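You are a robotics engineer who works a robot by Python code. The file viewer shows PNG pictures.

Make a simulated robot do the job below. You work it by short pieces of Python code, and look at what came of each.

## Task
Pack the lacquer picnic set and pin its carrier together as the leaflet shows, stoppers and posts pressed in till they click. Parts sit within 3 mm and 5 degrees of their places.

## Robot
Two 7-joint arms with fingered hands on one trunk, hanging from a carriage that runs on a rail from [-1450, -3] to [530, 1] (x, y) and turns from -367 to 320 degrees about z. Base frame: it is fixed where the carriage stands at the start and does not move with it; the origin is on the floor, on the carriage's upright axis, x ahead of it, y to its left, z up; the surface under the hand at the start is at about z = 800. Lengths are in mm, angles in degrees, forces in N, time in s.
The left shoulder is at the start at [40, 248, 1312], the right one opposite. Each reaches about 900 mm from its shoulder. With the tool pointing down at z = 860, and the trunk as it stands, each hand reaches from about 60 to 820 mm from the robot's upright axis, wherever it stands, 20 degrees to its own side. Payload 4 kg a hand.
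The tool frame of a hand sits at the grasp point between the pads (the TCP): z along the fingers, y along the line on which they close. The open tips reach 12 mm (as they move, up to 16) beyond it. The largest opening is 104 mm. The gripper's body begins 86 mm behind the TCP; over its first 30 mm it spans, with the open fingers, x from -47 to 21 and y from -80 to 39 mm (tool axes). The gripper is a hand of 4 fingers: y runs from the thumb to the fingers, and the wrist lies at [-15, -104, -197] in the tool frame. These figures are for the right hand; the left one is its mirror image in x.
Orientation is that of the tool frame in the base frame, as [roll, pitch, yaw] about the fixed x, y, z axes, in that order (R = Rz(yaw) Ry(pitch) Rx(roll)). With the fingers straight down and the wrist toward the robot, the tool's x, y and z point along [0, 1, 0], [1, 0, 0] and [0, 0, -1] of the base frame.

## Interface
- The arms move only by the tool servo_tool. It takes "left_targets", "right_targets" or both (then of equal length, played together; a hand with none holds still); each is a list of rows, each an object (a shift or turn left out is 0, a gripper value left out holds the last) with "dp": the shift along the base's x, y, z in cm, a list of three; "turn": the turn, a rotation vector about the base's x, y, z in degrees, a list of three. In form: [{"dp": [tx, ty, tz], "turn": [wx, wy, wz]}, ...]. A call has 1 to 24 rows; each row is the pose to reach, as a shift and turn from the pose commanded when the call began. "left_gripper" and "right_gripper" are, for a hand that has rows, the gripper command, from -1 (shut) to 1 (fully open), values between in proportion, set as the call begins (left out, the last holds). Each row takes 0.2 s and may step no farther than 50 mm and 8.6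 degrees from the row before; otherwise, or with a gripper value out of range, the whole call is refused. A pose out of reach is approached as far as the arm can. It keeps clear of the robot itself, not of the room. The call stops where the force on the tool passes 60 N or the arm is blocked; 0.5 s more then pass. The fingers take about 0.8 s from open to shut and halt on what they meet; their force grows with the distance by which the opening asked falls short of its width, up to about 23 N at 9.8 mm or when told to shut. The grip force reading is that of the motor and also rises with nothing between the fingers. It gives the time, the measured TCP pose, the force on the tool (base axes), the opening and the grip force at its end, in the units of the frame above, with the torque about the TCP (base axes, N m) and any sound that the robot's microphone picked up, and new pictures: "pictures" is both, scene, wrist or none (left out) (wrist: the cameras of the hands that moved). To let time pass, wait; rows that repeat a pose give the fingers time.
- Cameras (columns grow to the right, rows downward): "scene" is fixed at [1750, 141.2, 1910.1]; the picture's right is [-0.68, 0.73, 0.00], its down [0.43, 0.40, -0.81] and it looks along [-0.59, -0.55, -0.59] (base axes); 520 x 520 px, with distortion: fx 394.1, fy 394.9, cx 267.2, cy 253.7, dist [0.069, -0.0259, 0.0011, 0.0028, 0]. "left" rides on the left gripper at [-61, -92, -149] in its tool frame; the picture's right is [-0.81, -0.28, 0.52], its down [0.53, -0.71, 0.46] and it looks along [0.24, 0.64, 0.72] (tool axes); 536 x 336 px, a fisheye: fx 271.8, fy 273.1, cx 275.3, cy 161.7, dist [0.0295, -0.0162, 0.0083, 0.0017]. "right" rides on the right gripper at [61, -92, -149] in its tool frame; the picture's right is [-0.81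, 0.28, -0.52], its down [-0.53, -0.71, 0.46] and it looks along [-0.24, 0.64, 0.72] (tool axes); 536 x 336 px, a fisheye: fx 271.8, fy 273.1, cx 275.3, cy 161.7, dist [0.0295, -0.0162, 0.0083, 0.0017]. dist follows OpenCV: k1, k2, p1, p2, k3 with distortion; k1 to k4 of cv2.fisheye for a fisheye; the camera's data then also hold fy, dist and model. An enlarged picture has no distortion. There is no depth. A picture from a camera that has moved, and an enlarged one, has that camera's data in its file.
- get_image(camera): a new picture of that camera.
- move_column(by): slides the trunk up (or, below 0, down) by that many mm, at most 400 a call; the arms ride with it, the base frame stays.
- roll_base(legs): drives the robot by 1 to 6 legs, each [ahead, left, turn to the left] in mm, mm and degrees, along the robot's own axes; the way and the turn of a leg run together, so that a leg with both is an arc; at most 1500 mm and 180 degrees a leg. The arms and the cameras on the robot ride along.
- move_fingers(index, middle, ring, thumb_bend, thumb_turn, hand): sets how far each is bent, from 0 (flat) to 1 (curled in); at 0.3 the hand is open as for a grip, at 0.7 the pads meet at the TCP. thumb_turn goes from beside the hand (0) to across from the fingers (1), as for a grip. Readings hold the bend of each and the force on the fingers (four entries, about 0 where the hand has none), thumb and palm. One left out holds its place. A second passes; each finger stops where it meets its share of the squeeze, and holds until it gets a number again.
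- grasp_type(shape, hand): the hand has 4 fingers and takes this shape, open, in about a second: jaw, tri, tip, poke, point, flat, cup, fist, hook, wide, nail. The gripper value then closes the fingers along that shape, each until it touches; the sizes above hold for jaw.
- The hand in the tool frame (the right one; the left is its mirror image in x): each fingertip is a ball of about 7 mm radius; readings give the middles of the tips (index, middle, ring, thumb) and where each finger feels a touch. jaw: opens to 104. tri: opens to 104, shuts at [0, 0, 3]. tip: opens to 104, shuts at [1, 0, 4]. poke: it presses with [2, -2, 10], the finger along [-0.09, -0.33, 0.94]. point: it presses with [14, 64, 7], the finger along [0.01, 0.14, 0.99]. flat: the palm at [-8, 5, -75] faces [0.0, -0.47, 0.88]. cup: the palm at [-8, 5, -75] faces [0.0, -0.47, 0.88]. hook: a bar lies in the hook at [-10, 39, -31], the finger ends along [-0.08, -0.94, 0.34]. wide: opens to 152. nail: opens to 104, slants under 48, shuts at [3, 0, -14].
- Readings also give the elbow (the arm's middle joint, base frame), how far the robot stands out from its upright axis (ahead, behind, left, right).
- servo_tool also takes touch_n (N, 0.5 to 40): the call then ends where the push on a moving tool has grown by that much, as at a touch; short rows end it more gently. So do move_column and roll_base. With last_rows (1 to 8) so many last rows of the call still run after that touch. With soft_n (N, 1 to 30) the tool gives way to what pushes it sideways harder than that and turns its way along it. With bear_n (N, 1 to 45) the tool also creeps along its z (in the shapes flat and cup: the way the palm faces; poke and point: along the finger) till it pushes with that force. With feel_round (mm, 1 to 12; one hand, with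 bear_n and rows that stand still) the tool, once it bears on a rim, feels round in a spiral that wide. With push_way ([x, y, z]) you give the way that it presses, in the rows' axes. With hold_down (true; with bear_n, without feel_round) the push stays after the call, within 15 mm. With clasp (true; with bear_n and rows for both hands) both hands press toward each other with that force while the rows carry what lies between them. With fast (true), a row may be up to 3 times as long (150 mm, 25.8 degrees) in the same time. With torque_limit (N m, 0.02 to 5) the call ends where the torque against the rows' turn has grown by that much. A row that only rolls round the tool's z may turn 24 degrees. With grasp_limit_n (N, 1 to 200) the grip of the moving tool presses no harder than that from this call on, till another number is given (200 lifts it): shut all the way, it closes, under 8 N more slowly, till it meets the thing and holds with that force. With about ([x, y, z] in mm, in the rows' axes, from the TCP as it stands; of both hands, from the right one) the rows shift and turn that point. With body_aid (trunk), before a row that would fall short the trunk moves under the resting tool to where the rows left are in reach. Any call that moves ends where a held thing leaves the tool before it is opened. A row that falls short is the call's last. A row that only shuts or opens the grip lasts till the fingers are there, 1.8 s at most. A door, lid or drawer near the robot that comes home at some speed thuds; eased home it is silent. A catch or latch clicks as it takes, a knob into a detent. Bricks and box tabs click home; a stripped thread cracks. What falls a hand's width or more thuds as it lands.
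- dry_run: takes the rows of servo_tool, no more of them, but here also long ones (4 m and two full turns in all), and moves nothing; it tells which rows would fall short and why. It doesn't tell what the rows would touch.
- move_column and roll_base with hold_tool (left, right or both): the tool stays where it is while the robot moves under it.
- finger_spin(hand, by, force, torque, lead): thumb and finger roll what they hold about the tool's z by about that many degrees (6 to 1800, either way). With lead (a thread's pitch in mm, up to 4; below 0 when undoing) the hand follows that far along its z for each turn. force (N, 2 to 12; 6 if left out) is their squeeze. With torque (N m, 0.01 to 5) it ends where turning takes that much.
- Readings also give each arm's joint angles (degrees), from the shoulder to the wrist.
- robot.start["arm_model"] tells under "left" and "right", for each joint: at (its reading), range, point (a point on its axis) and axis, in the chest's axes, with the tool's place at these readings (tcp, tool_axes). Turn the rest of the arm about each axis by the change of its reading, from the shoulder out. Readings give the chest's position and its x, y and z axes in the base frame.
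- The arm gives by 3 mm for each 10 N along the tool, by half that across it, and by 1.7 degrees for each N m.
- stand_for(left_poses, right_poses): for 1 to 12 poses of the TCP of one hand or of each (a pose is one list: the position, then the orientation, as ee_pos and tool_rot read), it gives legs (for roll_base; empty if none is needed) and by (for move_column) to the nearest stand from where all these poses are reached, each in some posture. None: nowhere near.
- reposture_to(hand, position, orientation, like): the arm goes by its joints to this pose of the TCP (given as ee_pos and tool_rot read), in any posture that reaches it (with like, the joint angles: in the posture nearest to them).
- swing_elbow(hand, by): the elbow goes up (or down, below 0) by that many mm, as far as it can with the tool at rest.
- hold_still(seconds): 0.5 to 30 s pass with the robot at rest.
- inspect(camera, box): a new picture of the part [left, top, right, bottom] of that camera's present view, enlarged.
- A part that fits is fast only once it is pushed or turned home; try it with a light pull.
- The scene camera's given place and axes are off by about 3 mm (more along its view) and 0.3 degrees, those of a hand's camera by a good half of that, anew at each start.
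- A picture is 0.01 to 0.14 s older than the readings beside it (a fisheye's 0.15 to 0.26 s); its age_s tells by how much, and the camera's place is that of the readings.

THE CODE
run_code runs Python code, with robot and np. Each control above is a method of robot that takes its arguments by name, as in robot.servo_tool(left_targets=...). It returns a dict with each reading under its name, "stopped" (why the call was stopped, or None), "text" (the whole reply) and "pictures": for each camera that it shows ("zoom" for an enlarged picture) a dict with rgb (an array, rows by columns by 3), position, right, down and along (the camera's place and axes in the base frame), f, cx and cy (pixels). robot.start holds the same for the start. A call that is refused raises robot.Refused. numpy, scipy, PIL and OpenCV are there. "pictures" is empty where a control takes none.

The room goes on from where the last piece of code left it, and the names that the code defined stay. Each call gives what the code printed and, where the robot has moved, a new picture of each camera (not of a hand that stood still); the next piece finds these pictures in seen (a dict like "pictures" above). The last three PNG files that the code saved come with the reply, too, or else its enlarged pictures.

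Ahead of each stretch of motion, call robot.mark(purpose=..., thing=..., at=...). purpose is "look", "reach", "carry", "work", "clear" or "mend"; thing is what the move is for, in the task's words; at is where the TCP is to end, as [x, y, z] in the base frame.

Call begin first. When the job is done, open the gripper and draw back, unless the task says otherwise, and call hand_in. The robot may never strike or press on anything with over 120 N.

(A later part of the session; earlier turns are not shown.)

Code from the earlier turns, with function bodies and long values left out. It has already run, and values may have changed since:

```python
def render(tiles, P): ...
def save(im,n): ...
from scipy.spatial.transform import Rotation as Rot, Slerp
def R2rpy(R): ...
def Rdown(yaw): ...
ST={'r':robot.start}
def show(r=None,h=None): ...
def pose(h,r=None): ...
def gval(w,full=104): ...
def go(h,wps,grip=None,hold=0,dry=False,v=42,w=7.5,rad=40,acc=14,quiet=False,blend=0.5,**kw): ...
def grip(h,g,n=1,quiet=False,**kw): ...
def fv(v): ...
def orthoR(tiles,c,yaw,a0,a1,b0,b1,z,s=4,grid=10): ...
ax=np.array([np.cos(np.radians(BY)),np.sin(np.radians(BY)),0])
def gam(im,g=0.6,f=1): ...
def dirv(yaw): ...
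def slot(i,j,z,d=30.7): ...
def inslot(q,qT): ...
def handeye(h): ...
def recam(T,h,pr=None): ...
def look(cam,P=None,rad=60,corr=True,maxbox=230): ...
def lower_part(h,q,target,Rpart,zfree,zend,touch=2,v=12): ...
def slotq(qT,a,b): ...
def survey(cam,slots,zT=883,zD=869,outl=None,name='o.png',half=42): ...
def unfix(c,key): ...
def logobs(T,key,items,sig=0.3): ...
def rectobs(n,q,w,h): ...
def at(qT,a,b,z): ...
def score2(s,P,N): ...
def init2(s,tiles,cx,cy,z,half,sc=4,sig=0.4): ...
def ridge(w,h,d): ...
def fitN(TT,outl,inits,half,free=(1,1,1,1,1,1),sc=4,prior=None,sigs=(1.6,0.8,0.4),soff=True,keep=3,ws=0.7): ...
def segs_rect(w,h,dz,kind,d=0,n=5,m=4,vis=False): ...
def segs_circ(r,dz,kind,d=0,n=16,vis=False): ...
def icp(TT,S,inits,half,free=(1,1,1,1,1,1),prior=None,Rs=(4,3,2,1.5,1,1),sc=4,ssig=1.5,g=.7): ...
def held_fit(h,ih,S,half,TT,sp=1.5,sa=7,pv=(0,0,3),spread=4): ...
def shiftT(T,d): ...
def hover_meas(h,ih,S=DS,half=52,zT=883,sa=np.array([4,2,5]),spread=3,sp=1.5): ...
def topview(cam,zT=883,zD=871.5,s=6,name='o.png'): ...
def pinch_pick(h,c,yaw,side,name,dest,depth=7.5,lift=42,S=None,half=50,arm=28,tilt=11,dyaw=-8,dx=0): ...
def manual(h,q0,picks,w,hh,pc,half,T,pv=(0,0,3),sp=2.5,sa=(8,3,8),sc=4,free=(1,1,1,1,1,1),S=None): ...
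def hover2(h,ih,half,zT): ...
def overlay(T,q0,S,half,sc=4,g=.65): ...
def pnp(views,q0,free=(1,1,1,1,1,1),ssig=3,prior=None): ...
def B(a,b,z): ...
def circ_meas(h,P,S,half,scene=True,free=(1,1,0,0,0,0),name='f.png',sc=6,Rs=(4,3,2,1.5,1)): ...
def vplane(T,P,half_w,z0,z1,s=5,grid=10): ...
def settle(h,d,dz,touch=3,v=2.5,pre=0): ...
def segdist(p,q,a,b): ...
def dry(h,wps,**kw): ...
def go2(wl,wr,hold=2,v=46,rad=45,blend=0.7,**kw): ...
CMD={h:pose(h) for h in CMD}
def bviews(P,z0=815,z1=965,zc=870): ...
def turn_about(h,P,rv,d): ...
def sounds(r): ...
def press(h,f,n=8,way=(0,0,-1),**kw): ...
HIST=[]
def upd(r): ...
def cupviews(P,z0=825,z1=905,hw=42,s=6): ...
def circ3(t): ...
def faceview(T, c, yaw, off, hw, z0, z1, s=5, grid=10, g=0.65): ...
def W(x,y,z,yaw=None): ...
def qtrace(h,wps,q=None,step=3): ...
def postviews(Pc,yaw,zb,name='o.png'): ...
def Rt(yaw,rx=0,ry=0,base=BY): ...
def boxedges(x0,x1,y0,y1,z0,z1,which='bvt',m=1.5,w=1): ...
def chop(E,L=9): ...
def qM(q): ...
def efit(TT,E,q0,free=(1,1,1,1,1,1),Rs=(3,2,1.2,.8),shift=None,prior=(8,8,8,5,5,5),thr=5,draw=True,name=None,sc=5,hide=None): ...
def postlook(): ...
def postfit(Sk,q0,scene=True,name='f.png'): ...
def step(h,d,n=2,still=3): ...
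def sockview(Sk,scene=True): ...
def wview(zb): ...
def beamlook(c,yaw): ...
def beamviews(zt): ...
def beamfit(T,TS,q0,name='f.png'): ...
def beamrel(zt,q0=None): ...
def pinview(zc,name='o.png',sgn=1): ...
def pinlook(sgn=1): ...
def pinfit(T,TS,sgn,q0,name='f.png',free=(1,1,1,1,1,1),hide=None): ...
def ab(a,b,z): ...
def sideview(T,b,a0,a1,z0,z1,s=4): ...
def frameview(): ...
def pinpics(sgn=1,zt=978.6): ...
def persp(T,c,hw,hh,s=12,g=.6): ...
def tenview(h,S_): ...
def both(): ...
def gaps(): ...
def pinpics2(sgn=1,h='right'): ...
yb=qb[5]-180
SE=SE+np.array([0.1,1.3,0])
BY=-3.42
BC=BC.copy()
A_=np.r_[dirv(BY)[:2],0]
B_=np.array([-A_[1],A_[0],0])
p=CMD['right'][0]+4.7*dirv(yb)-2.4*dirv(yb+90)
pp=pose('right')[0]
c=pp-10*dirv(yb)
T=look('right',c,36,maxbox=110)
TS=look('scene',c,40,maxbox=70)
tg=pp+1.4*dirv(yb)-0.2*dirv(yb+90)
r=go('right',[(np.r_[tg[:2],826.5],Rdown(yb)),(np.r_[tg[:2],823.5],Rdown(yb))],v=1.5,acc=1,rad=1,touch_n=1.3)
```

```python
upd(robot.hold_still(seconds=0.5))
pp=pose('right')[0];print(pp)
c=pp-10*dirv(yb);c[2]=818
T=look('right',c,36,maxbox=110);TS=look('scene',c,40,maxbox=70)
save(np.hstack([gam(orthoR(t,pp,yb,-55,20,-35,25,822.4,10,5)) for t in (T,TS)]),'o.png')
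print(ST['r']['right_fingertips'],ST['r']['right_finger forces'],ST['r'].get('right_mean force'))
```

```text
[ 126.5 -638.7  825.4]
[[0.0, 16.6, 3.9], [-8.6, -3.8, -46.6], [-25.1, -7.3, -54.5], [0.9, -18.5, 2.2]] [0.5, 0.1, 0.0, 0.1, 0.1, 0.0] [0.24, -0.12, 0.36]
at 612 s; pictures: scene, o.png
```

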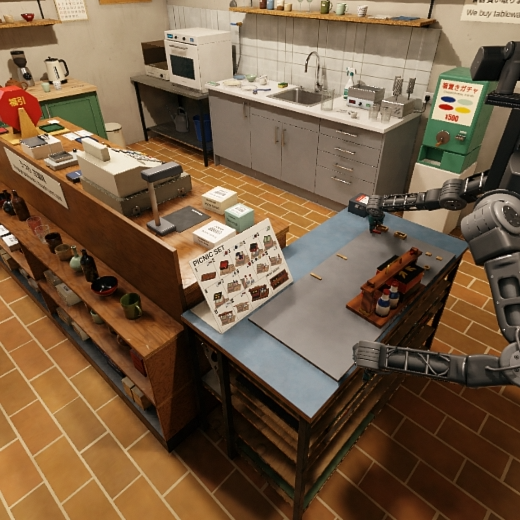

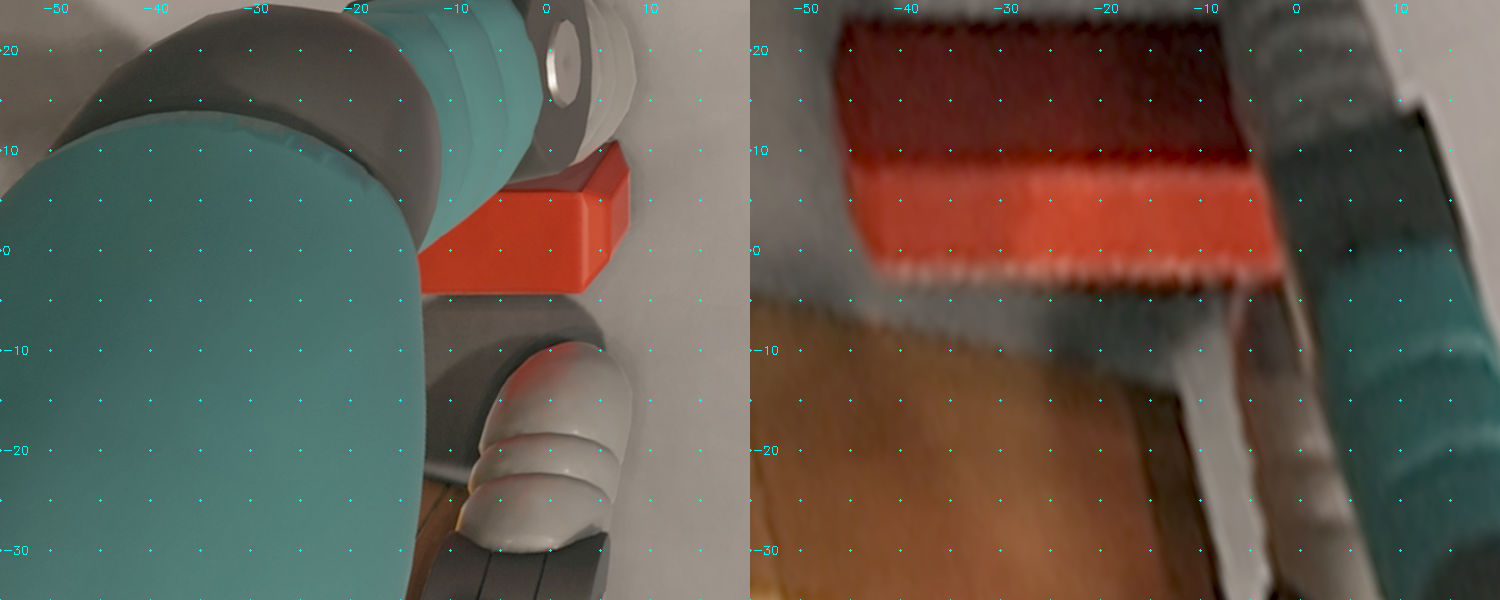

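```python
CMD['right']=pose('right')
r=step('right',-2.3*dirv(yb)+[0,0,0.2],n=2,still=1)
print((pose('right')[0]-pp)@dirv(yb),(pose('right')[0]-pp)@dirv(yb+90),pose('right')[0][2], r['right_finger forces'])
```

```text
[126.8, -636.6, 824.7] None None
-1.986534216497858 0.744097981910537 824.7 [0.1, 0.0, 0.1, 0.0, 0.1, 0.0]
at 613 s; pictures: scene
```

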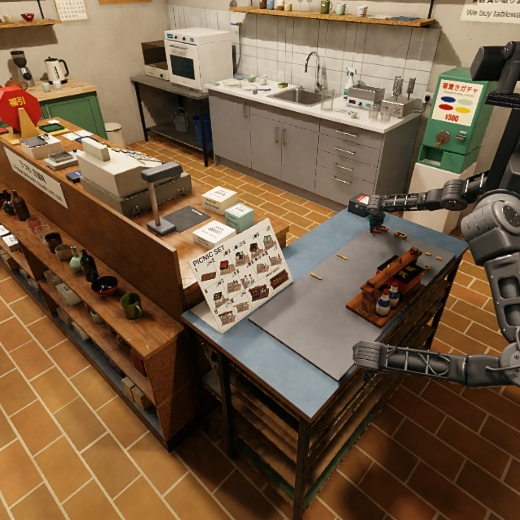

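```python
print(ST['r']['right_fingertips'])
r=grip('right',-1,n=2,grasp_limit_n=4)
upd(robot.hold_still(seconds=0.5))
CMD['right']=pose('right');pp=pose('right')[0];print(pp)
c=pp-10*dirv(yb);c[2]=818
T=look('right',c,36,maxbox=110);TS=look('scene',c,40,maxbox=70)
save(np.hstack([gam(orthoR(t,pp,yb,-55,20,-35,25,822.4,10,5)) for t in (T,TS)]),'o.png')
print(ST['r']['right_fingertips'],ST['r']['right_finger forces'],ST['r'].get('right_mean force'),ST['r'].get('right_touch'))
```

```text
[[0.0, 16.6, 3.9], [-8.6, -3.8, -46.6], [-25.1, -7.3, -54.5], [0.9, -18.5, 2.2]]
stopped: None clock 614.6
right pos [127.1, -636.9, 824.6] rot [179.8, 0.0, -77.4] F [0.3, 0.8, 0.9] T [0.0, 0.03, 0.01] w 8.4 ff [3.7, 0.0, 0.1, 0.0, 3.6, 0.1] q [42.0, 16.0, -34.0, 32.0, -4.0, -69.0, 98.0]
right_touch [[0.7, 4.1, 4.4], None, None, [-0.3, -5.5, 2.5]]
 tips [[0.8, 8.3, 3.7], [-8.5, -3.0, -52.6], [-24.6, -6.1, -61.3], [0.8, -12.0, 2.1]] gf 3.6
[ 127.1 -636.9  824.7]
[[0.8, 8.3, 3.7], [-7.5, -2.6, -55.5], [-24.5, -5.5, -61.4], [0.4, -13.8, 2.2]] [3.6, 0.1, 0.1, 0.0, 3.7, 0.0] [0.12, -0.21, 0.01] [[1.2, 3.1, 4.3], None, None, [-0.3, -6.6, 3.5]]
at 615 s; pictures: scene, right, o.png
```

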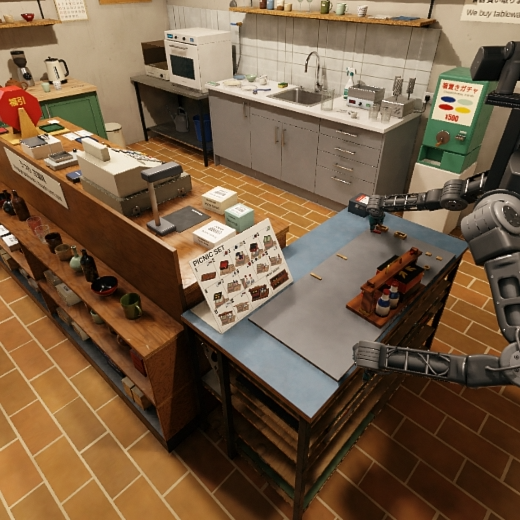

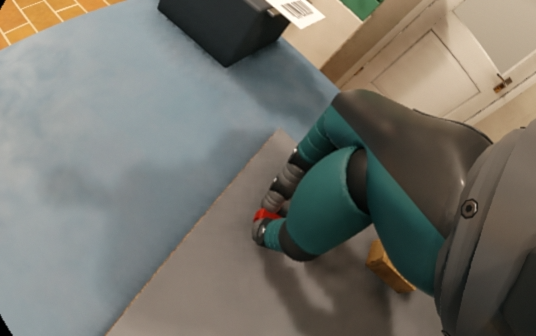

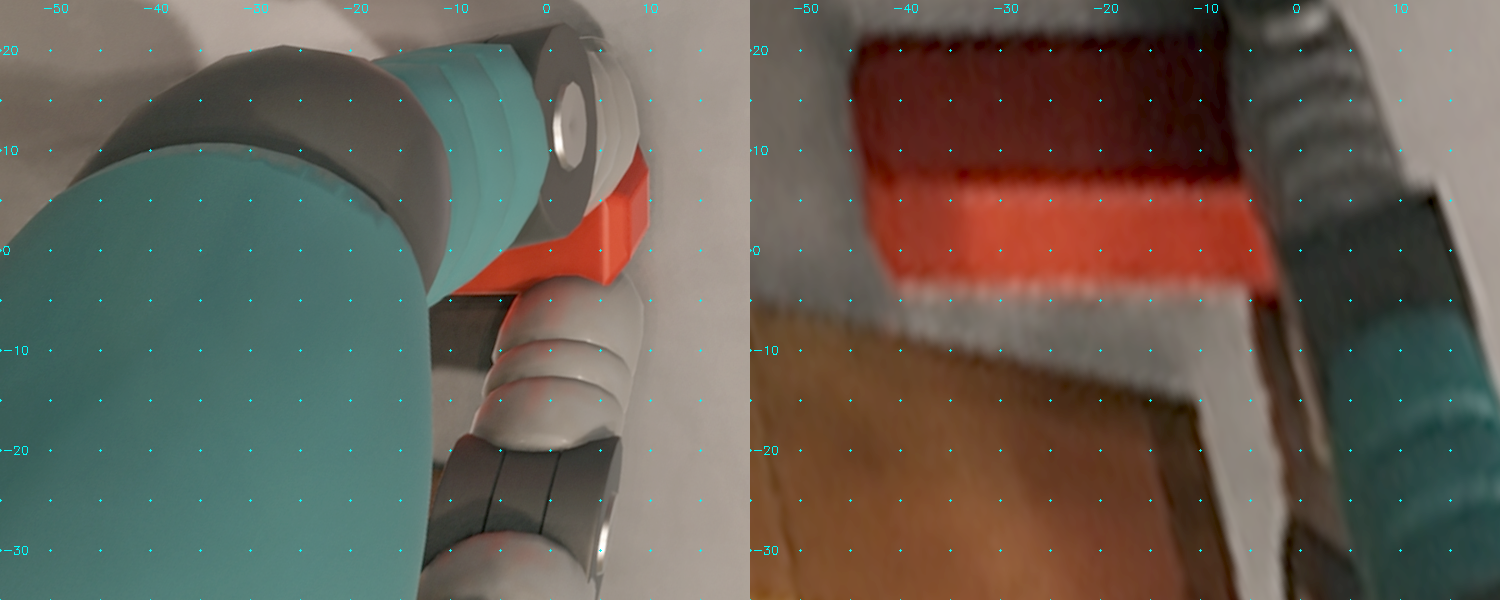

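```python
robot.mark(purpose='carry',thing='red pin',at=[float(x) for x in B(222,0,990)])
pb={h:pose(h)[0] for h in ('left','right')}
r=upd(robot.move_column(by=45));show(r)
for h in ('left','right'): CMD[h]=pose(h)
upd(robot.hold_still(seconds=0.5))
for h in ('left','right'): CMD[h]=pose(h)
pp=pose('right')[0];print(pp,ST['r']['chest position'])
c=pp-10*dirv(yb)+[0,0,-7]
T=look('right',c,36,maxbox=110);TS=look('scene',c,40,maxbox=70)
save(np.hstack([gam(orthoR(t,pp,yb,-55,20,-35,25,pp[2]-2.3,10,5)) for t in (T,TS)]),'o.png')
print(ST['r']['right_fingertips'],ST['r']['right_finger forces'],ST['r'].get('right_mean force'),ST['r'].get('right_touch'))
```

```text
stopped: None clock 616.2
left pos [952.5, -188.2, 909.1] rot [-179.8, -0.1, -55.0] F [-0.4, 0.7, -1.0] T [-0.01, -0.03, 0.0] w 42.1 ff [0.1, 0.0, 0.0, 0.0, 0.0, 0.0] q [-53.0, 36.0, 25.0, 110.0, 85.0, -57.0, -84.0]
right pos [128.0, -637.4, 869.5] rot [180.0, 0.0, -77.9] F [-0.9, -0.7, 0.0] T [0.02, -0.01, -0.05] w 8.4 ff [3.6, 0.0, 0.1, 0.0, 3.5, 0.0] q [42.0, 16.0, -35.0, 32.0, -3.0, -69.0, 98.0]
right_touch [[0.6, 2.7, 3.8], None, None, [-0.3, -6.3, 3.3]]
[ 127.9 -637.3  870. ] [528.1, 0.1, 1437.6]
[[0.8, 8.3, 3.7], [-7.5, -2.6, -55.5], [-24.5, -5.5, -61.4], [0.4, -13.8, 2.2]] [3.6, 0.0, 0.1, 0.0, 3.6, 0.1] [0.08, 0.03, -0.03] [[1.4, 3.3, 3.9], None, None, [0.6, -5.9, 3.5]]
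at 617 s; pictures: scene, right, left, o.png
```

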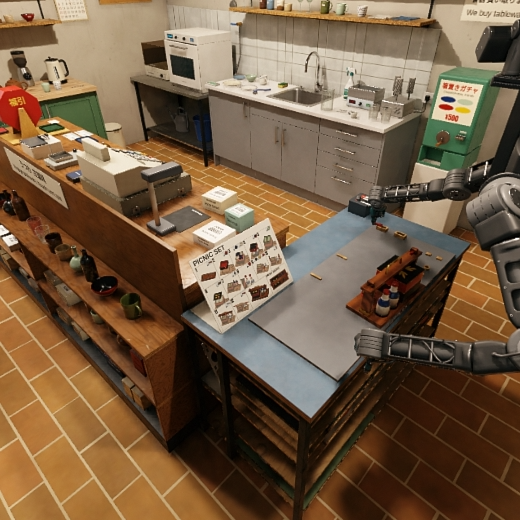

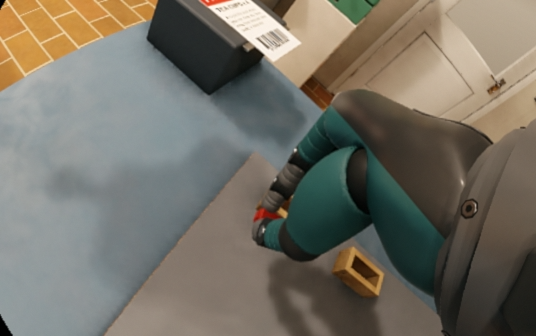

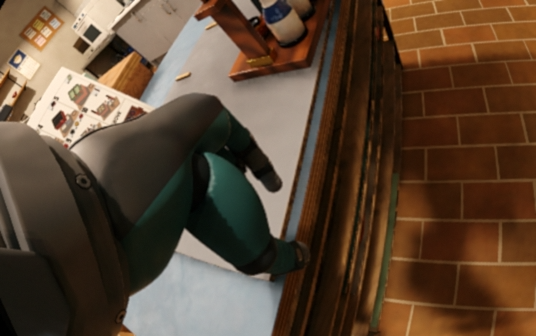

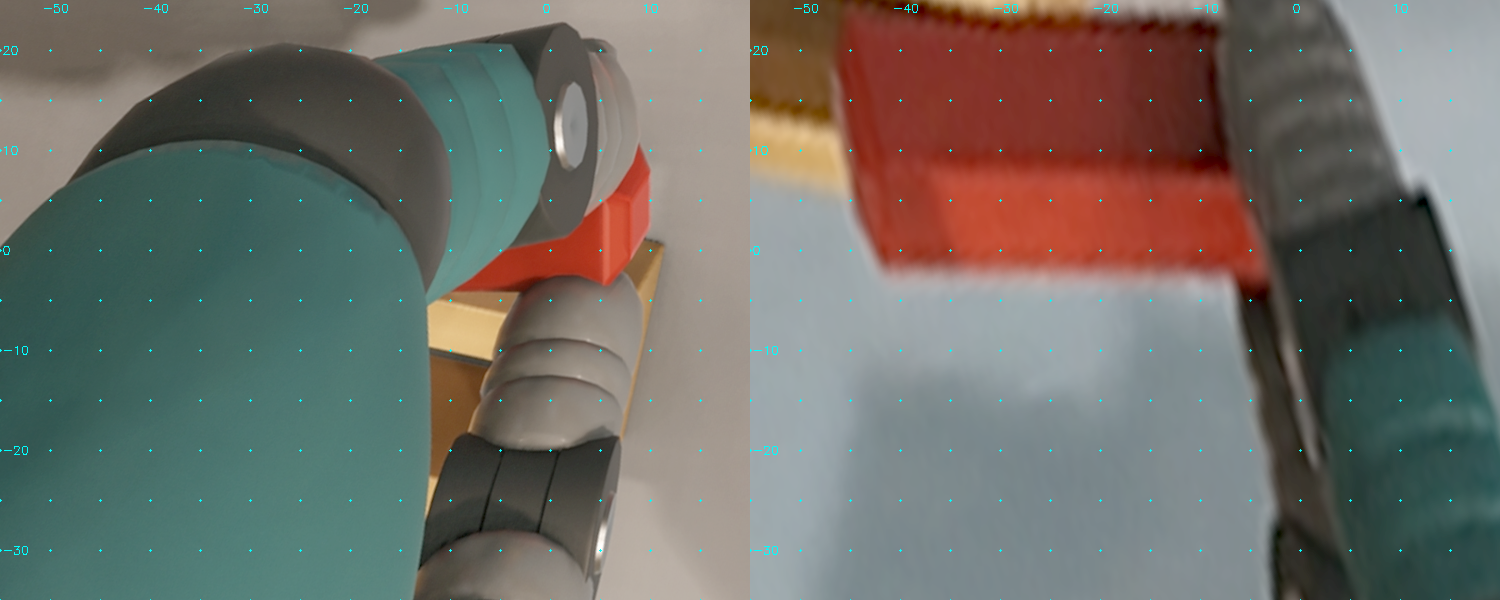

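```python
RL=Rt(BY-90,0,13);PL=B(455,0,1080)-RL@np.array([-61,-92,-149.])
print(PL,R2rpy(RL))
p0=CMD['right'][0]
wr=[(p0+[15,10,50],Rdown(-75)),W(400,-560,985,-30),W(745,-450,1000,-5),(B(224,0,988),Rdown(BY))]
wl=[((CMD['left'][0]+PL)/2+[0,0,30],Rt(-75,0,6)),(PL,RL)]
print(dry('right',wr),dry('left',wl))
qtrace('right',wr,step=4);print();qtrace('left',wl,step=2)
print(robot.start['arm_model']['left'])
```

```text
[ 864.60525099 -411.92849952  955.45747271] [167.00010724   0.05326433 -93.42606865]
True True
[ 132. -635.  883.] [180.   0. -77.] [ 40.  19. -34.  40.  -2. -73.  97.] 0.0
[ 250. -599.  947.] [180.   0. -56.] [ 28.  25. -39.  78.  -1. -86.  89.] 0.0
[ 407. -557.  984.] [180.   0. -30.] [ 28.  22. -50.  93.  -1. -88.  78.] 0.0
[ 565. -507.  992.] [180.   0. -18.] [ 30.   6. -60.  89.  -7. -91.  77.] 0.0
[ 722. -455.  999.] [180.   0.  -7.] [ 34. -13. -69.  72.  -9. -88.  77.] 0.0
[ 761. -345.  988.] [180.   0.  -3.] [ 26. -16. -78.  77. -15. -94.  82.] 0.0

[ 949. -198.  914.] [180.   0. -57.] [-52.  37.  24. 110.  86. -58. -84.] 0.0
[ 929. -247.  937.] [177.   1. -66.] [-43.  43.  19. 108.  89. -64. -84.] 0.0
[ 903. -313.  960.] [173.   2. -77.] [-24.  48.   7. 101.  92. -73. -86.] 0.0
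[ 877. -380.  957.] [169.   1. -88.] [ -2.  44.  -6.  87.  92. -84. -93.] 0.0
[ 865. -412.  955.] [167.   0. -93.] [  9.  40. -11.  79.  91. -89. -98.] 0.0
{'at': [30.83, -5.6, -43.07, 116.1, -9.17, -115.11, 38.79], 'range': [[-66.0, 170.0], [-23.0, 147.0], [-147.0, 147.0], [2.0, 144.0], [-164.0, 164.0], [-115.0, 115.0], [-172.0, 172.0]], 'point': [[40.0, 176.5, 0.0], [40.0, 248.3, 0.0], [89.6, 238.8, -83.2], [223.7, 195.7, -264.0], [280.5, 120.0, -195.9], [354.2, -15.6, -13.4], [387.3, -15.6, -57.3]], 'axis': [[0.0, -1.0, 0.0], [0.8587, 0.0, 0.5124], [-0.51, 0.0975, 0.8546], [-0.6229, -0.7271, -0.2887], [-0.3084, 0.5674, -0.7636], [-0.5003, -0.7794, -0.3771], [-0.6017, -0.0002, 0.7987]], 'slides': [False, False, False, False, False, False, False], 'tcp': [458.7, -30.6, -210.6], 'tool_axes': [[-0.0001, 1.0, 0.0001], [1.0, 0.0001, -0.0001], [-0.0001, 0.0001, -1.0]]}
at 617 s; pictures: scene
```

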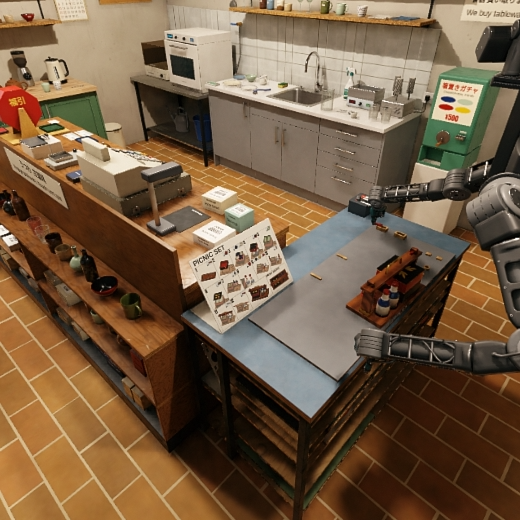

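```python
robot.mark(purpose='carry',thing='red pin',at=[float(x) for x in B(220,0,987)])
wr=[(p0+[15,10,50],Rdown(-75)),W(400,-560,985,-30),W(745,-450,1000,-5),(B(220,0,987),Rdown(BY))]
r=go('right',wr,v=40,acc=10,hold=2,rad=60)
upd(robot.hold_still(seconds=0.5));CMD['right']=pose('right')
pp=pose('right')[0];print(pp,(pp-BC)@A_,(pp-BC)@B_)
TS=look('scene',B(180,0,978),55,maxbox=80);T=look('right',pp+[0,0,-7],36,maxbox=110)
save(np.hstack([gam(orthoR(t,SE,BY,-25,85,-35,35,pp[2]-2.3,7,5)) for t in (T,TS)]),'o.png')
save(persp(TS,B(180,0,978),60,45,10),'v.png')
```

```text
stopped: None clock 622.3
right pos [755.6, -344.4, 985.6] rot [-179.7, 0.0, -3.3] F [-0.5, 0.1, 0.4] T [0.02, -0.02, -0.01] w 7.2 ff [3.4, 0.1, 0.0, 0.1, 3.3, 0.1] q [41.0, -14.0, -92.0, 78.0, 5.0, -95.0, 96.0]
right_touch [[0.9, 2.9, 3.5], None, None, [0.2, -6.6, 4.5]]
[ 755.8 -344.1  985.6] 219.17625892746725 0.3457418660665121
at 623 s; pictures: scene, right, o.png, v.png
```

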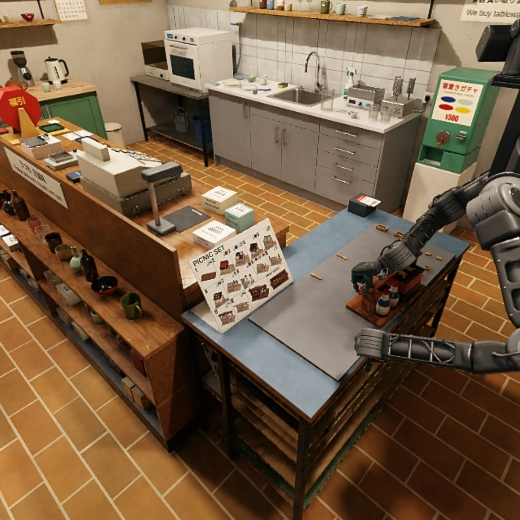

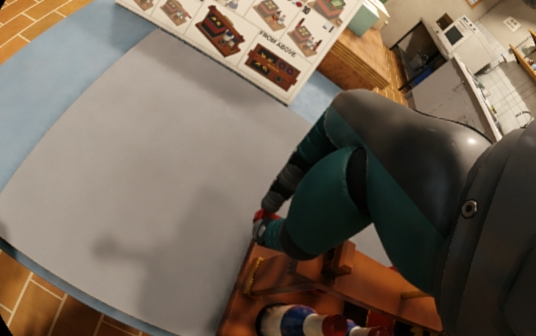

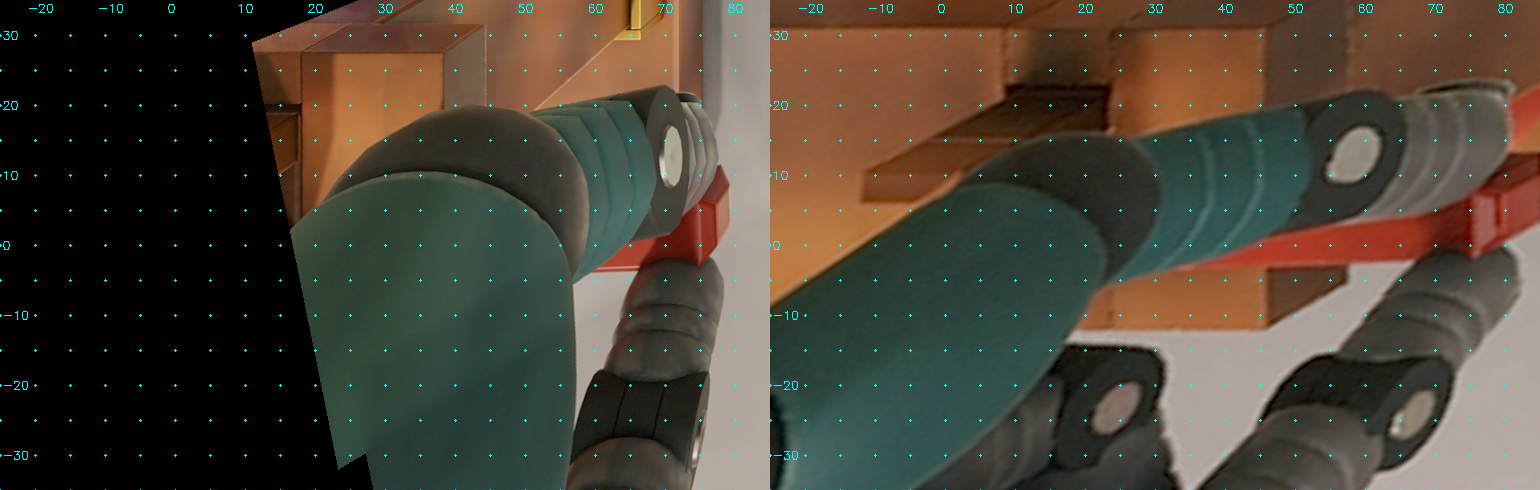

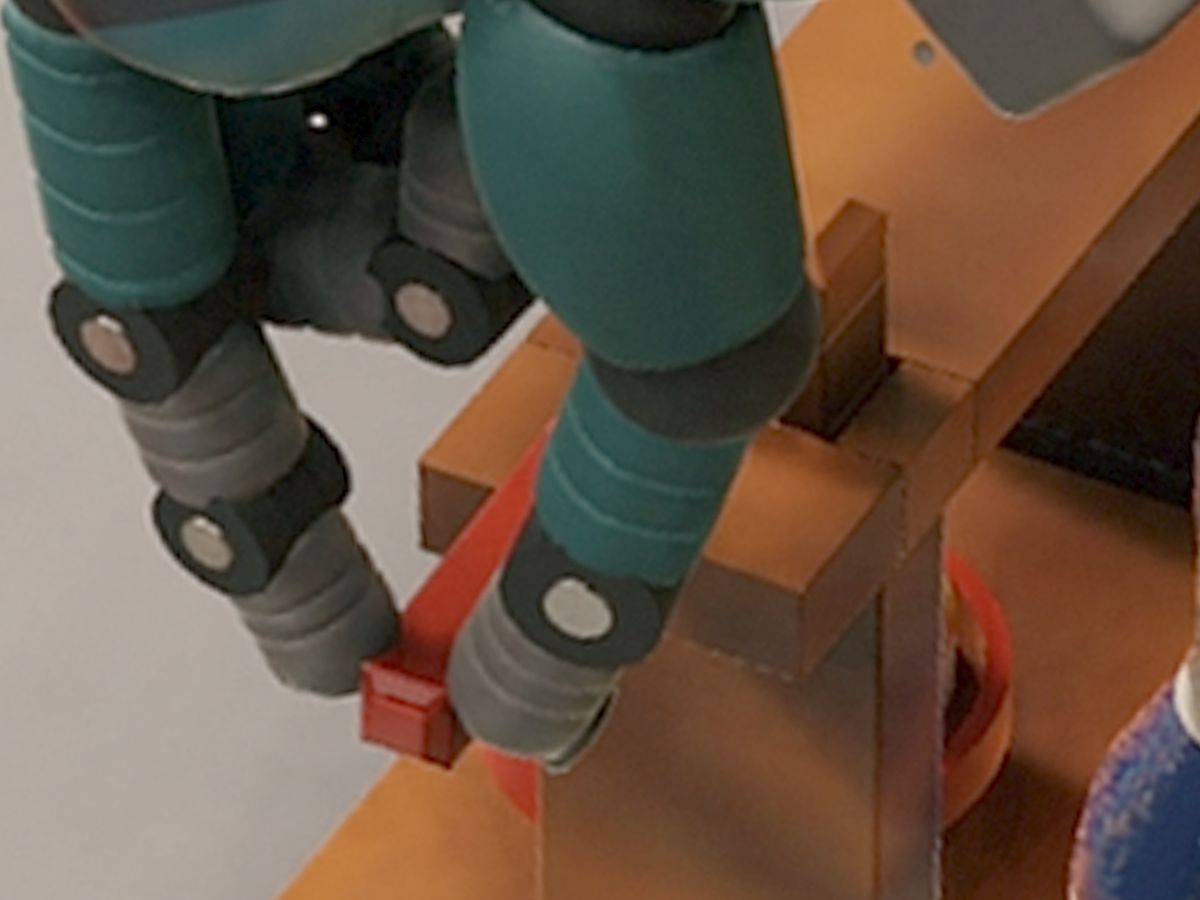

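```python
robot.mark(purpose='look',thing='red pin and the hole in the post',at=[float(x) for x in PL])
print(dry('left',wl))
r=go('left',wl,v=40,acc=10,hold=2,rad=60)
upd(robot.hold_still(seconds=0.5))
for h in ('left','right'): CMD[h]=pose(h)
TL=look('left',B(175,0,978),38,maxbox=90)
save(persp(TL,B(172,0,978),40,30,16),'v.png')
C=TL[0]['position'];print((C-BC)@A_,(C-BC)@B_,C[2],len(TL))
save(faceview(TL,SE,BY,7,25,950,1000,16,5),'o.png')
```

```text
True
stopped: None clock 625.4
left pos [862.9, -413.6, 955.9] rot [166.9, 0.2, -93.3] F [0.6, -0.3, -0.3] T [0.01, 0.01, 0.02] w 42.1 ff [0.0, 0.0, 0.0, 0.0, 0.0, 0.0] q [10.0, 41.0, -14.0, 78.0, 92.0, -87.0, -98.0]
right_touch [[0.7, 4.5, 3.1], None, None, [0.3, -5.7, 4.4]]
451.8571541087594 -2.741555423824497 1081.7073528670637 1
at 626 s; pictures: scene, left, v.png, o.png
```

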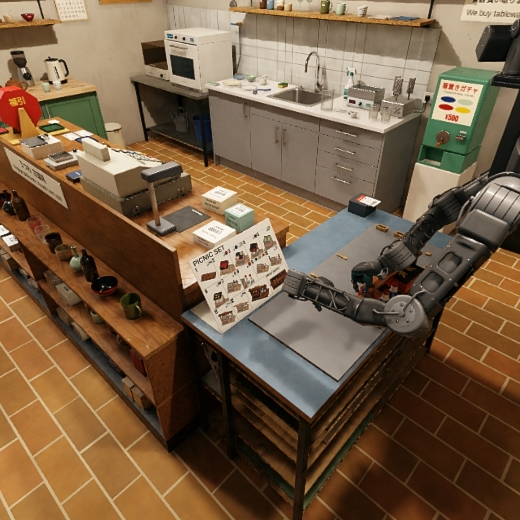

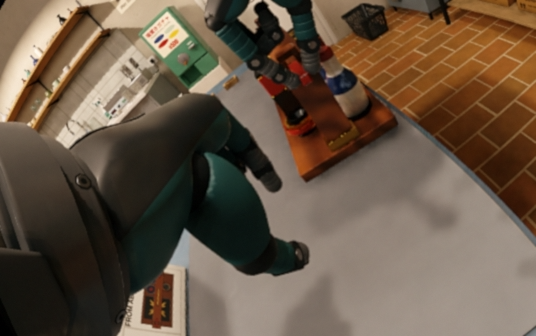

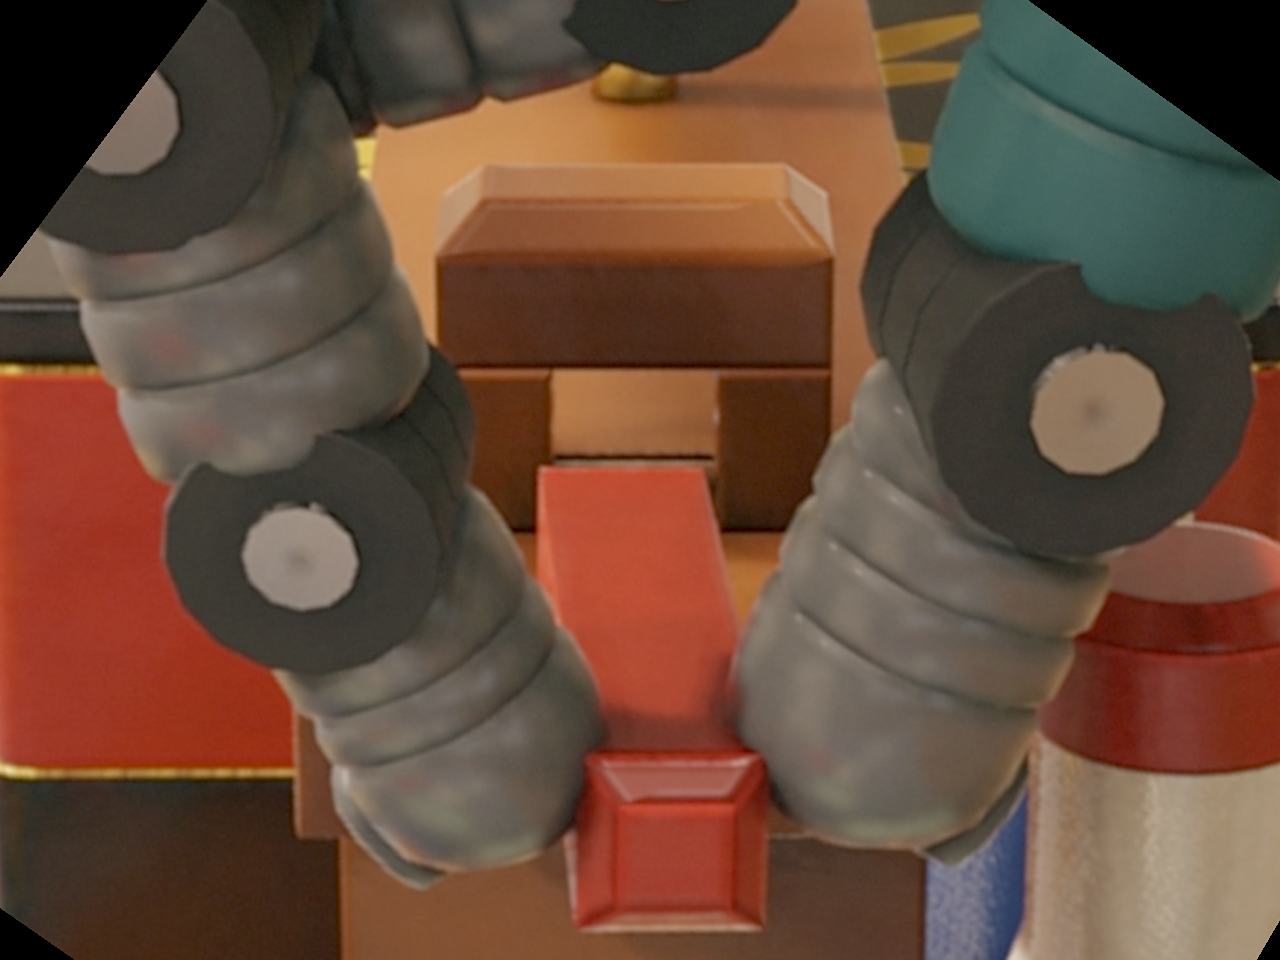

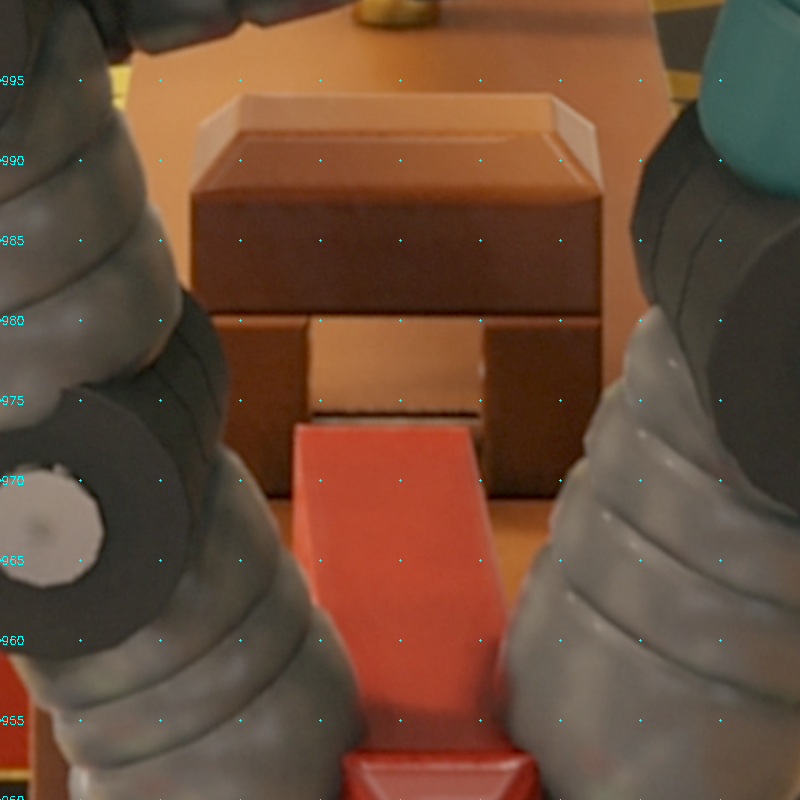

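```python
def pxab(T,c,hw,hh,s,u,v,a):
    C=T[0]['position'];d=c-C;D=np.linalg.norm(d);d/=D;rt=np.cross(d,[0,0,1.]);rt/=np.linalg.norm(rt);dn=np.cross(d,rt)
    Q=c+(u/s-hw)*rt+(v/s-hh)*dn;r_=Q-C;t=(a-(C-BC)@A_)/(r_@A_);P=C+t*r_;return np.round([a,(P-BC)@B_,P[2]],2)
c0=B(172,0,978)
for n,(u,v,a) in dict(nl=(538,468,178.4),nr=(705,468,178.4),tl=(587,754,224.7),tr=(767,754,224.7),bl=(575,930,224.7),br=(765,928,224.7),hl=(552,370,157),hr=(718,370,157),hb=(750,532,157)).items(): print(n,pxab(TL,c0,40,30,16,u,v,a))
# edge profiles
def prof(T,a,z,b0=-15,b1=15,s=20):
    bb=np.arange(b0,b1,1/s);P=np.array([[B(a,b,z+dz) for b in bb] for dz in (-.4,-.2,0,.2,.4)]);I=render(T,P).astype(float).mean(0);return bb,I
import matplotlib; matplotlib.use('Agg'); import matplotlib.pyplot as plt
fig,ax=plt.subplots(3,1,figsize=(14,9))
for x,(a,z) in zip(ax,[(157,978.5),(178.4,980.5),(157,984)]):
    bb,I=prof(TL,a,z)
    for k,cn in enumerate('rgb'): x.plot(bb,I[:,k],cn)
    x.set_xticks(np.arange(-15,15.1,1));x.grid()
plt.tight_layout();plt.savefig('p.png')
```

```text
nl [178.4   -6.29 981.17]
nr [178.4    3.9  981.14]
tl [224.7   -3.26 982.4 ]
tr [224.7    6.07 982.36]
bl [224.7   -3.93 972.32]
br [224.7    6.06 972.39]
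hl [157.    -5.6  980.12]
hr [157.     5.24 980.08]
hb [157.     7.42 968.75]
Traceback (most recent call last):
  File "code241", line 9, in <module>
    import matplotlib; matplotlib.use('Agg'); import matplotlib.pyplot as plt
    ^^^^^^^^^^^^^^^^^
ModuleNotFoundError: No module named 'matplotlib'
at 626 s; pictures: none, as the robot has not moved
```

```python
def abz(p): return np.round([(p-BC)@A_,(p-BC)@B_,p[2]],2)
def obs(name='v.png',ac=None):
    upd(robot.hold_still(seconds=0.5))
    for h in ('left','right'): CMD[h]=pose(h)
    p,R=pose('right');a,b,z=abz(p);print('TCP',a,b,z,'rpy',np.round(R2rpy(R),1),'F',ST['r'].get('right_mean force'),ST['r']['right_finger forces'][::4])
    global TL;TL=look('left',B(170,0,978),30,maxbox=70)
    an=a-40.8;at=a+5.5
    def fv(aa,z0,z1):
        im=faceview(TL,SE,BY,aa-150,12,z0,z1,20,2,.75);return im
    save(np.hstack([fv(157,964,992),fv(an,964,992),fv(at,964,992)]),name)
    return an,at
robot.mark(purpose='work',thing='red pin into the east post',at=[float(x) for x in B(167.5,-0.6,982.5)])
p,R=CMD['right'];Rn=Rot.from_rotvec([0,0,np.radians(-2.8)]).as_matrix()@R
r=go('right',[(p+ab(-12.5,-1.0,-1.8),Rn)],v=3,acc=1.5,touch_n=1.5,hold=1,quiet=True);print(r['stopped'])
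print(obs())
```

```text
None
TCP 205.02 -0.8 984.1 rpy [-179.9   -0.2   -5.9] F [-0.2, -0.23, -0.1] [3.3, 3.3]
(np.float64(164.22000000000003), np.float64(210.52))
at 628 s; pictures: scene, right, v.png
```

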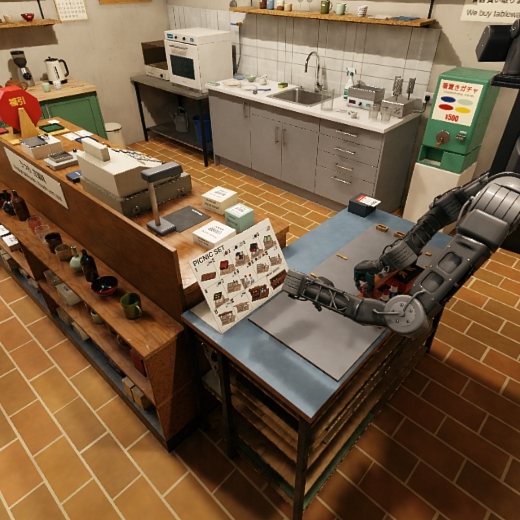

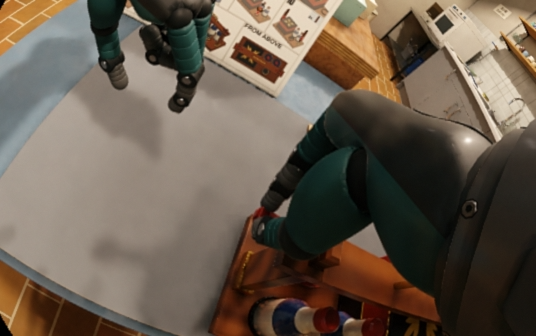

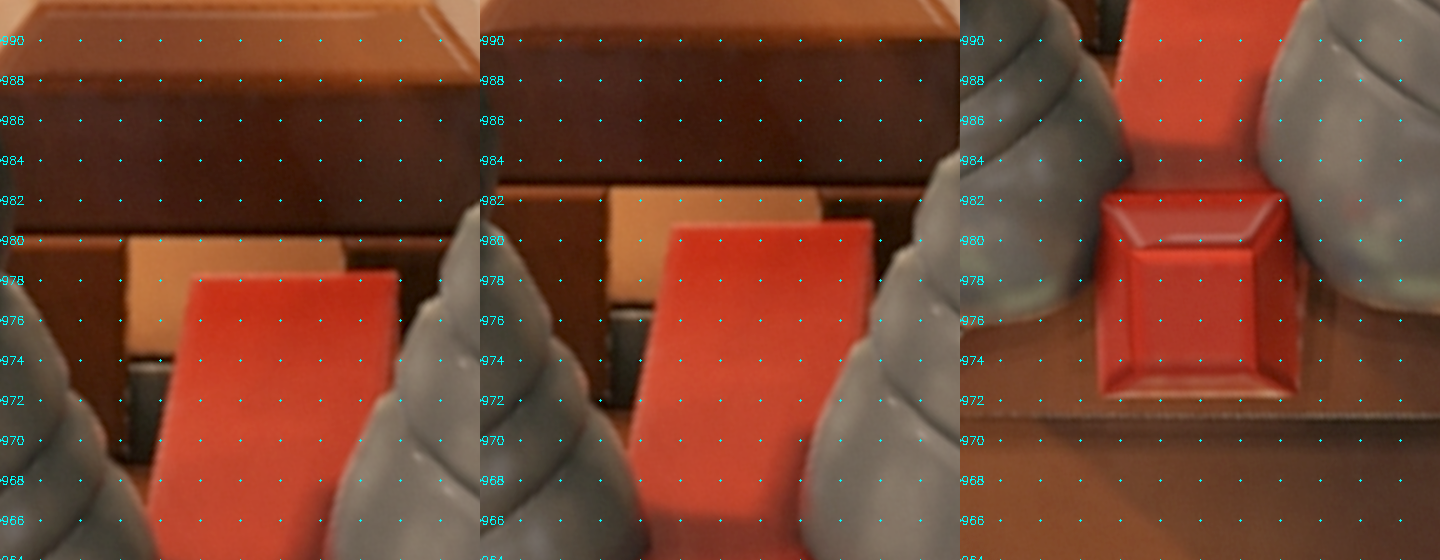

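```python
print(ST['r']['right_fingertips'],ST['r'].get('right_touch'),ST['r']['right_joint angles'])
for t in HIST[-8:]:
    print([l for l in t.split('\n') if l.startswith(('clock','right_ee','right_tool','right_fingertips','right_joint','left_ee','left_tool','chest pos','robot x'))])
pp=pose('right')[0];yw=R2rpy(pose('right')[1])[2]
T=look('right',pp+[0,0,-7],30,maxbox=110);TS=look('scene',B(180,0,978),55,maxbox=80)
save(np.hstack([gam(orthoR(T,pp,yw,-25,20,-25,25,pp[2]-2.3,12,5)),gam(orthoR(TS,SE,BY,0,75,-25,25,982,12,5))]),'o.png')
save(persp(TL,B(172,0,978),40,30,16),'v.png')
```

```text
[[2.5, 9.3, 3.5], [-7.5, -2.6, -55.5], [-24.5, -5.5, -61.4], [0.7, -11.2, 3.0]] [[1.4, 3.7, 3.7], None, None, [1.4, -6.2, 2.8]] [40.3, -11.6, -91.1, 80.4, 3.9, -96.8, 97.9]
['clock: 616.8', 'left_ee_pos: [952.5, -188.3, 909.3]', 'left_tool_rot: [-179.8, -0.1, -55.0]', 'right_ee_pos: [127.9, -637.3, 870.0]', 'right_tool_rot: [180.0, 0.0, -77.9]', 'right_fingertips: [[0.8, 8.3, 3.7], [-7.5, -2.6, -55.5], [-24.5, -5.5, -61.4], [0.4, -13.8, 2.2]]', 'right_joint angles: [42.3, 16.5, -34.8, 32.2, -3.2, -69.0, 98.5]', 'robot x, y, heading: [526.6, 3.3, -87.9]', 'chest position: [528.1, 0.1, 1437.6]']
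['clock: 619.8', 'left_ee_pos: [952.5, -188.3, 909.4]', 'left_tool_rot: [-179.8, -0.1, -55.0]', 'right_ee_pos: [522.7, -523.3, 990.9]', 'right_tool_rot: [-179.8, 0.3, -21.3]', 'right_fingertips: [[1.1, 8.2, 4.0], [-7.5, -2.6, -55.5], [-24.5, -5.5, -61.4], [-0.2, -13.9, 2.8]]', 'right_joint angles: [29.1, 9.8, -55.9, 90.0, -6.7, -90.7, 76.2]', 'robot x, y, heading: [526.6, 3.3, -87.9]', 'chest position: [528.0, 0.1, 1438.0]']
['clock: 622.3', 'left_ee_pos: [952.5, -188.3, 909.4]', 'left_tool_rot: [-179.8, -0.1, -55.0]', 'right_ee_pos: [755.6, -344.4, 985.6]', 'right_tool_rot: [-179.7, 0.0, -3.3]', 'right_fingertips: [[1.1, 8.2, 4.0], [-7.5, -2.6, -55.5], [-24.5, -5.5, -61.4], [-0.2, -13.9, 2.8]]', 'right_joint angles: [41.1, -13.5, -91.6, 78.0, 4.8, -94.7, 96.1]', 'robot x, y, heading: [526.6, 3.3, -87.9]', 'chest position: [527.2, 0.9, 1438.5]']
['clock: 622.8', 'left_ee_pos: [952.5, -188.2, 909.4]', 'left_tool_rot: [-179.8, -0.1, -55.0]', 'right_ee_pos: [755.8, -344.1, 985.6]', 'right_tool_rot: [-179.7, 0.0, -3.3]', 'right_fingertips: [[1.1, 8.2, 4.0], [-7.5, -2.6, -55.5], [-24.5, -5.5, -61.4], [-0.2, -13.9, 2.8]]', 'right_joint angles: [41.0, -13.5, -91.6, 78.0, 4.8, -94.7, 96.1]', 'robot x, y, heading: [526.6, 3.3, -87.9]', 'chest position: [527.2, 0.9, 1438.5]']
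['clock: 625.4', 'left_ee_pos: [862.9, -413.6, 955.9]', 'left_tool_rot: [166.9, 0.2, -93.3]', 'right_ee_pos: [755.9, -344.3, 985.7]', 'right_tool_rot: [-179.7, 0.0, -3.3]', 'right_fingertips: [[2.5, 9.3, 3.5], [-7.5, -2.6, -55.5], [-24.5, -5.5, -61.4], [0.4, -12.5, 3.4]]', 'right_joint angles: [41.0, -13.5, -91.6, 78.0, 4.8, -94.7, 96.1]', 'robot x, y, heading: [526.6, 3.3, -87.9]', 'chest position: [527.2, 0.7, 1438.5]']
['clock: 625.9', 'left_ee_pos: [862.8, -413.4, 955.9]', 'left_tool_rot: [166.9, 0.2, -93.3]', 'right_ee_pos: [755.8, -344.2, 985.6]', 'right_tool_rot: [-179.7, 0.0, -3.3]', 'right_fingertips: [[2.5, 9.3, 3.5], [-7.5, -2.6, -55.5], [-24.5, -5.5, -61.4], [0.4, -12.5, 3.4]]', 'right_joint angles: [41.0, -13.5, -91.6, 78.0, 4.8, -94.7, 96.1]', 'robot x, y, heading: [526.6, 3.3, -87.9]', 'chest position: [527.2, 0.9, 1438.5]']
['clock: 627.5', 'left_ee_pos: [862.8, -413.4, 955.9]', 'left_tool_rot: [166.9, 0.2, -93.3]', 'right_ee_pos: [741.6, -344.4, 984.2]', 'right_tool_rot: [-179.9, -0.2, -5.9]', 'right_fingertips: [[2.5, 9.3, 3.5], [-7.5, -2.6, -55.5], [-24.5, -5.5, -61.4], [0.7, -11.2, 3.0]]', 'right_joint angles: [40.3, -11.6, -91.1, 80.5, 3.9, -96.7, 97.9]', 'robot x, y, heading: [526.6, 3.3, -87.9]', 'chest position: [527.1, 0.9, 1438.5]']
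['clock: 628.0', 'left_ee_pos: [862.9, -413.4, 955.9]', 'left_tool_rot: [166.9, 0.2, -93.3]', 'right_ee_pos: [741.6, -344.4, 984.1]', 'right_tool_rot: [-179.9, -0.2, -5.9]', 'right_fingertips: [[2.5, 9.3, 3.5], [-7.5, -2.6, -55.5], [-24.5, -5.5, -61.4], [0.7, -11.2, 3.0]]', 'right_joint angles: [40.3, -11.6, -91.1, 80.4, 3.9, -96.8, 97.9]', 'robot x, y, heading: [526.6, 3.3, -87.9]', 'chest position: [527.2, 0.9, 1438.5]']
at 628 s; pictures: o.png, v.png
```

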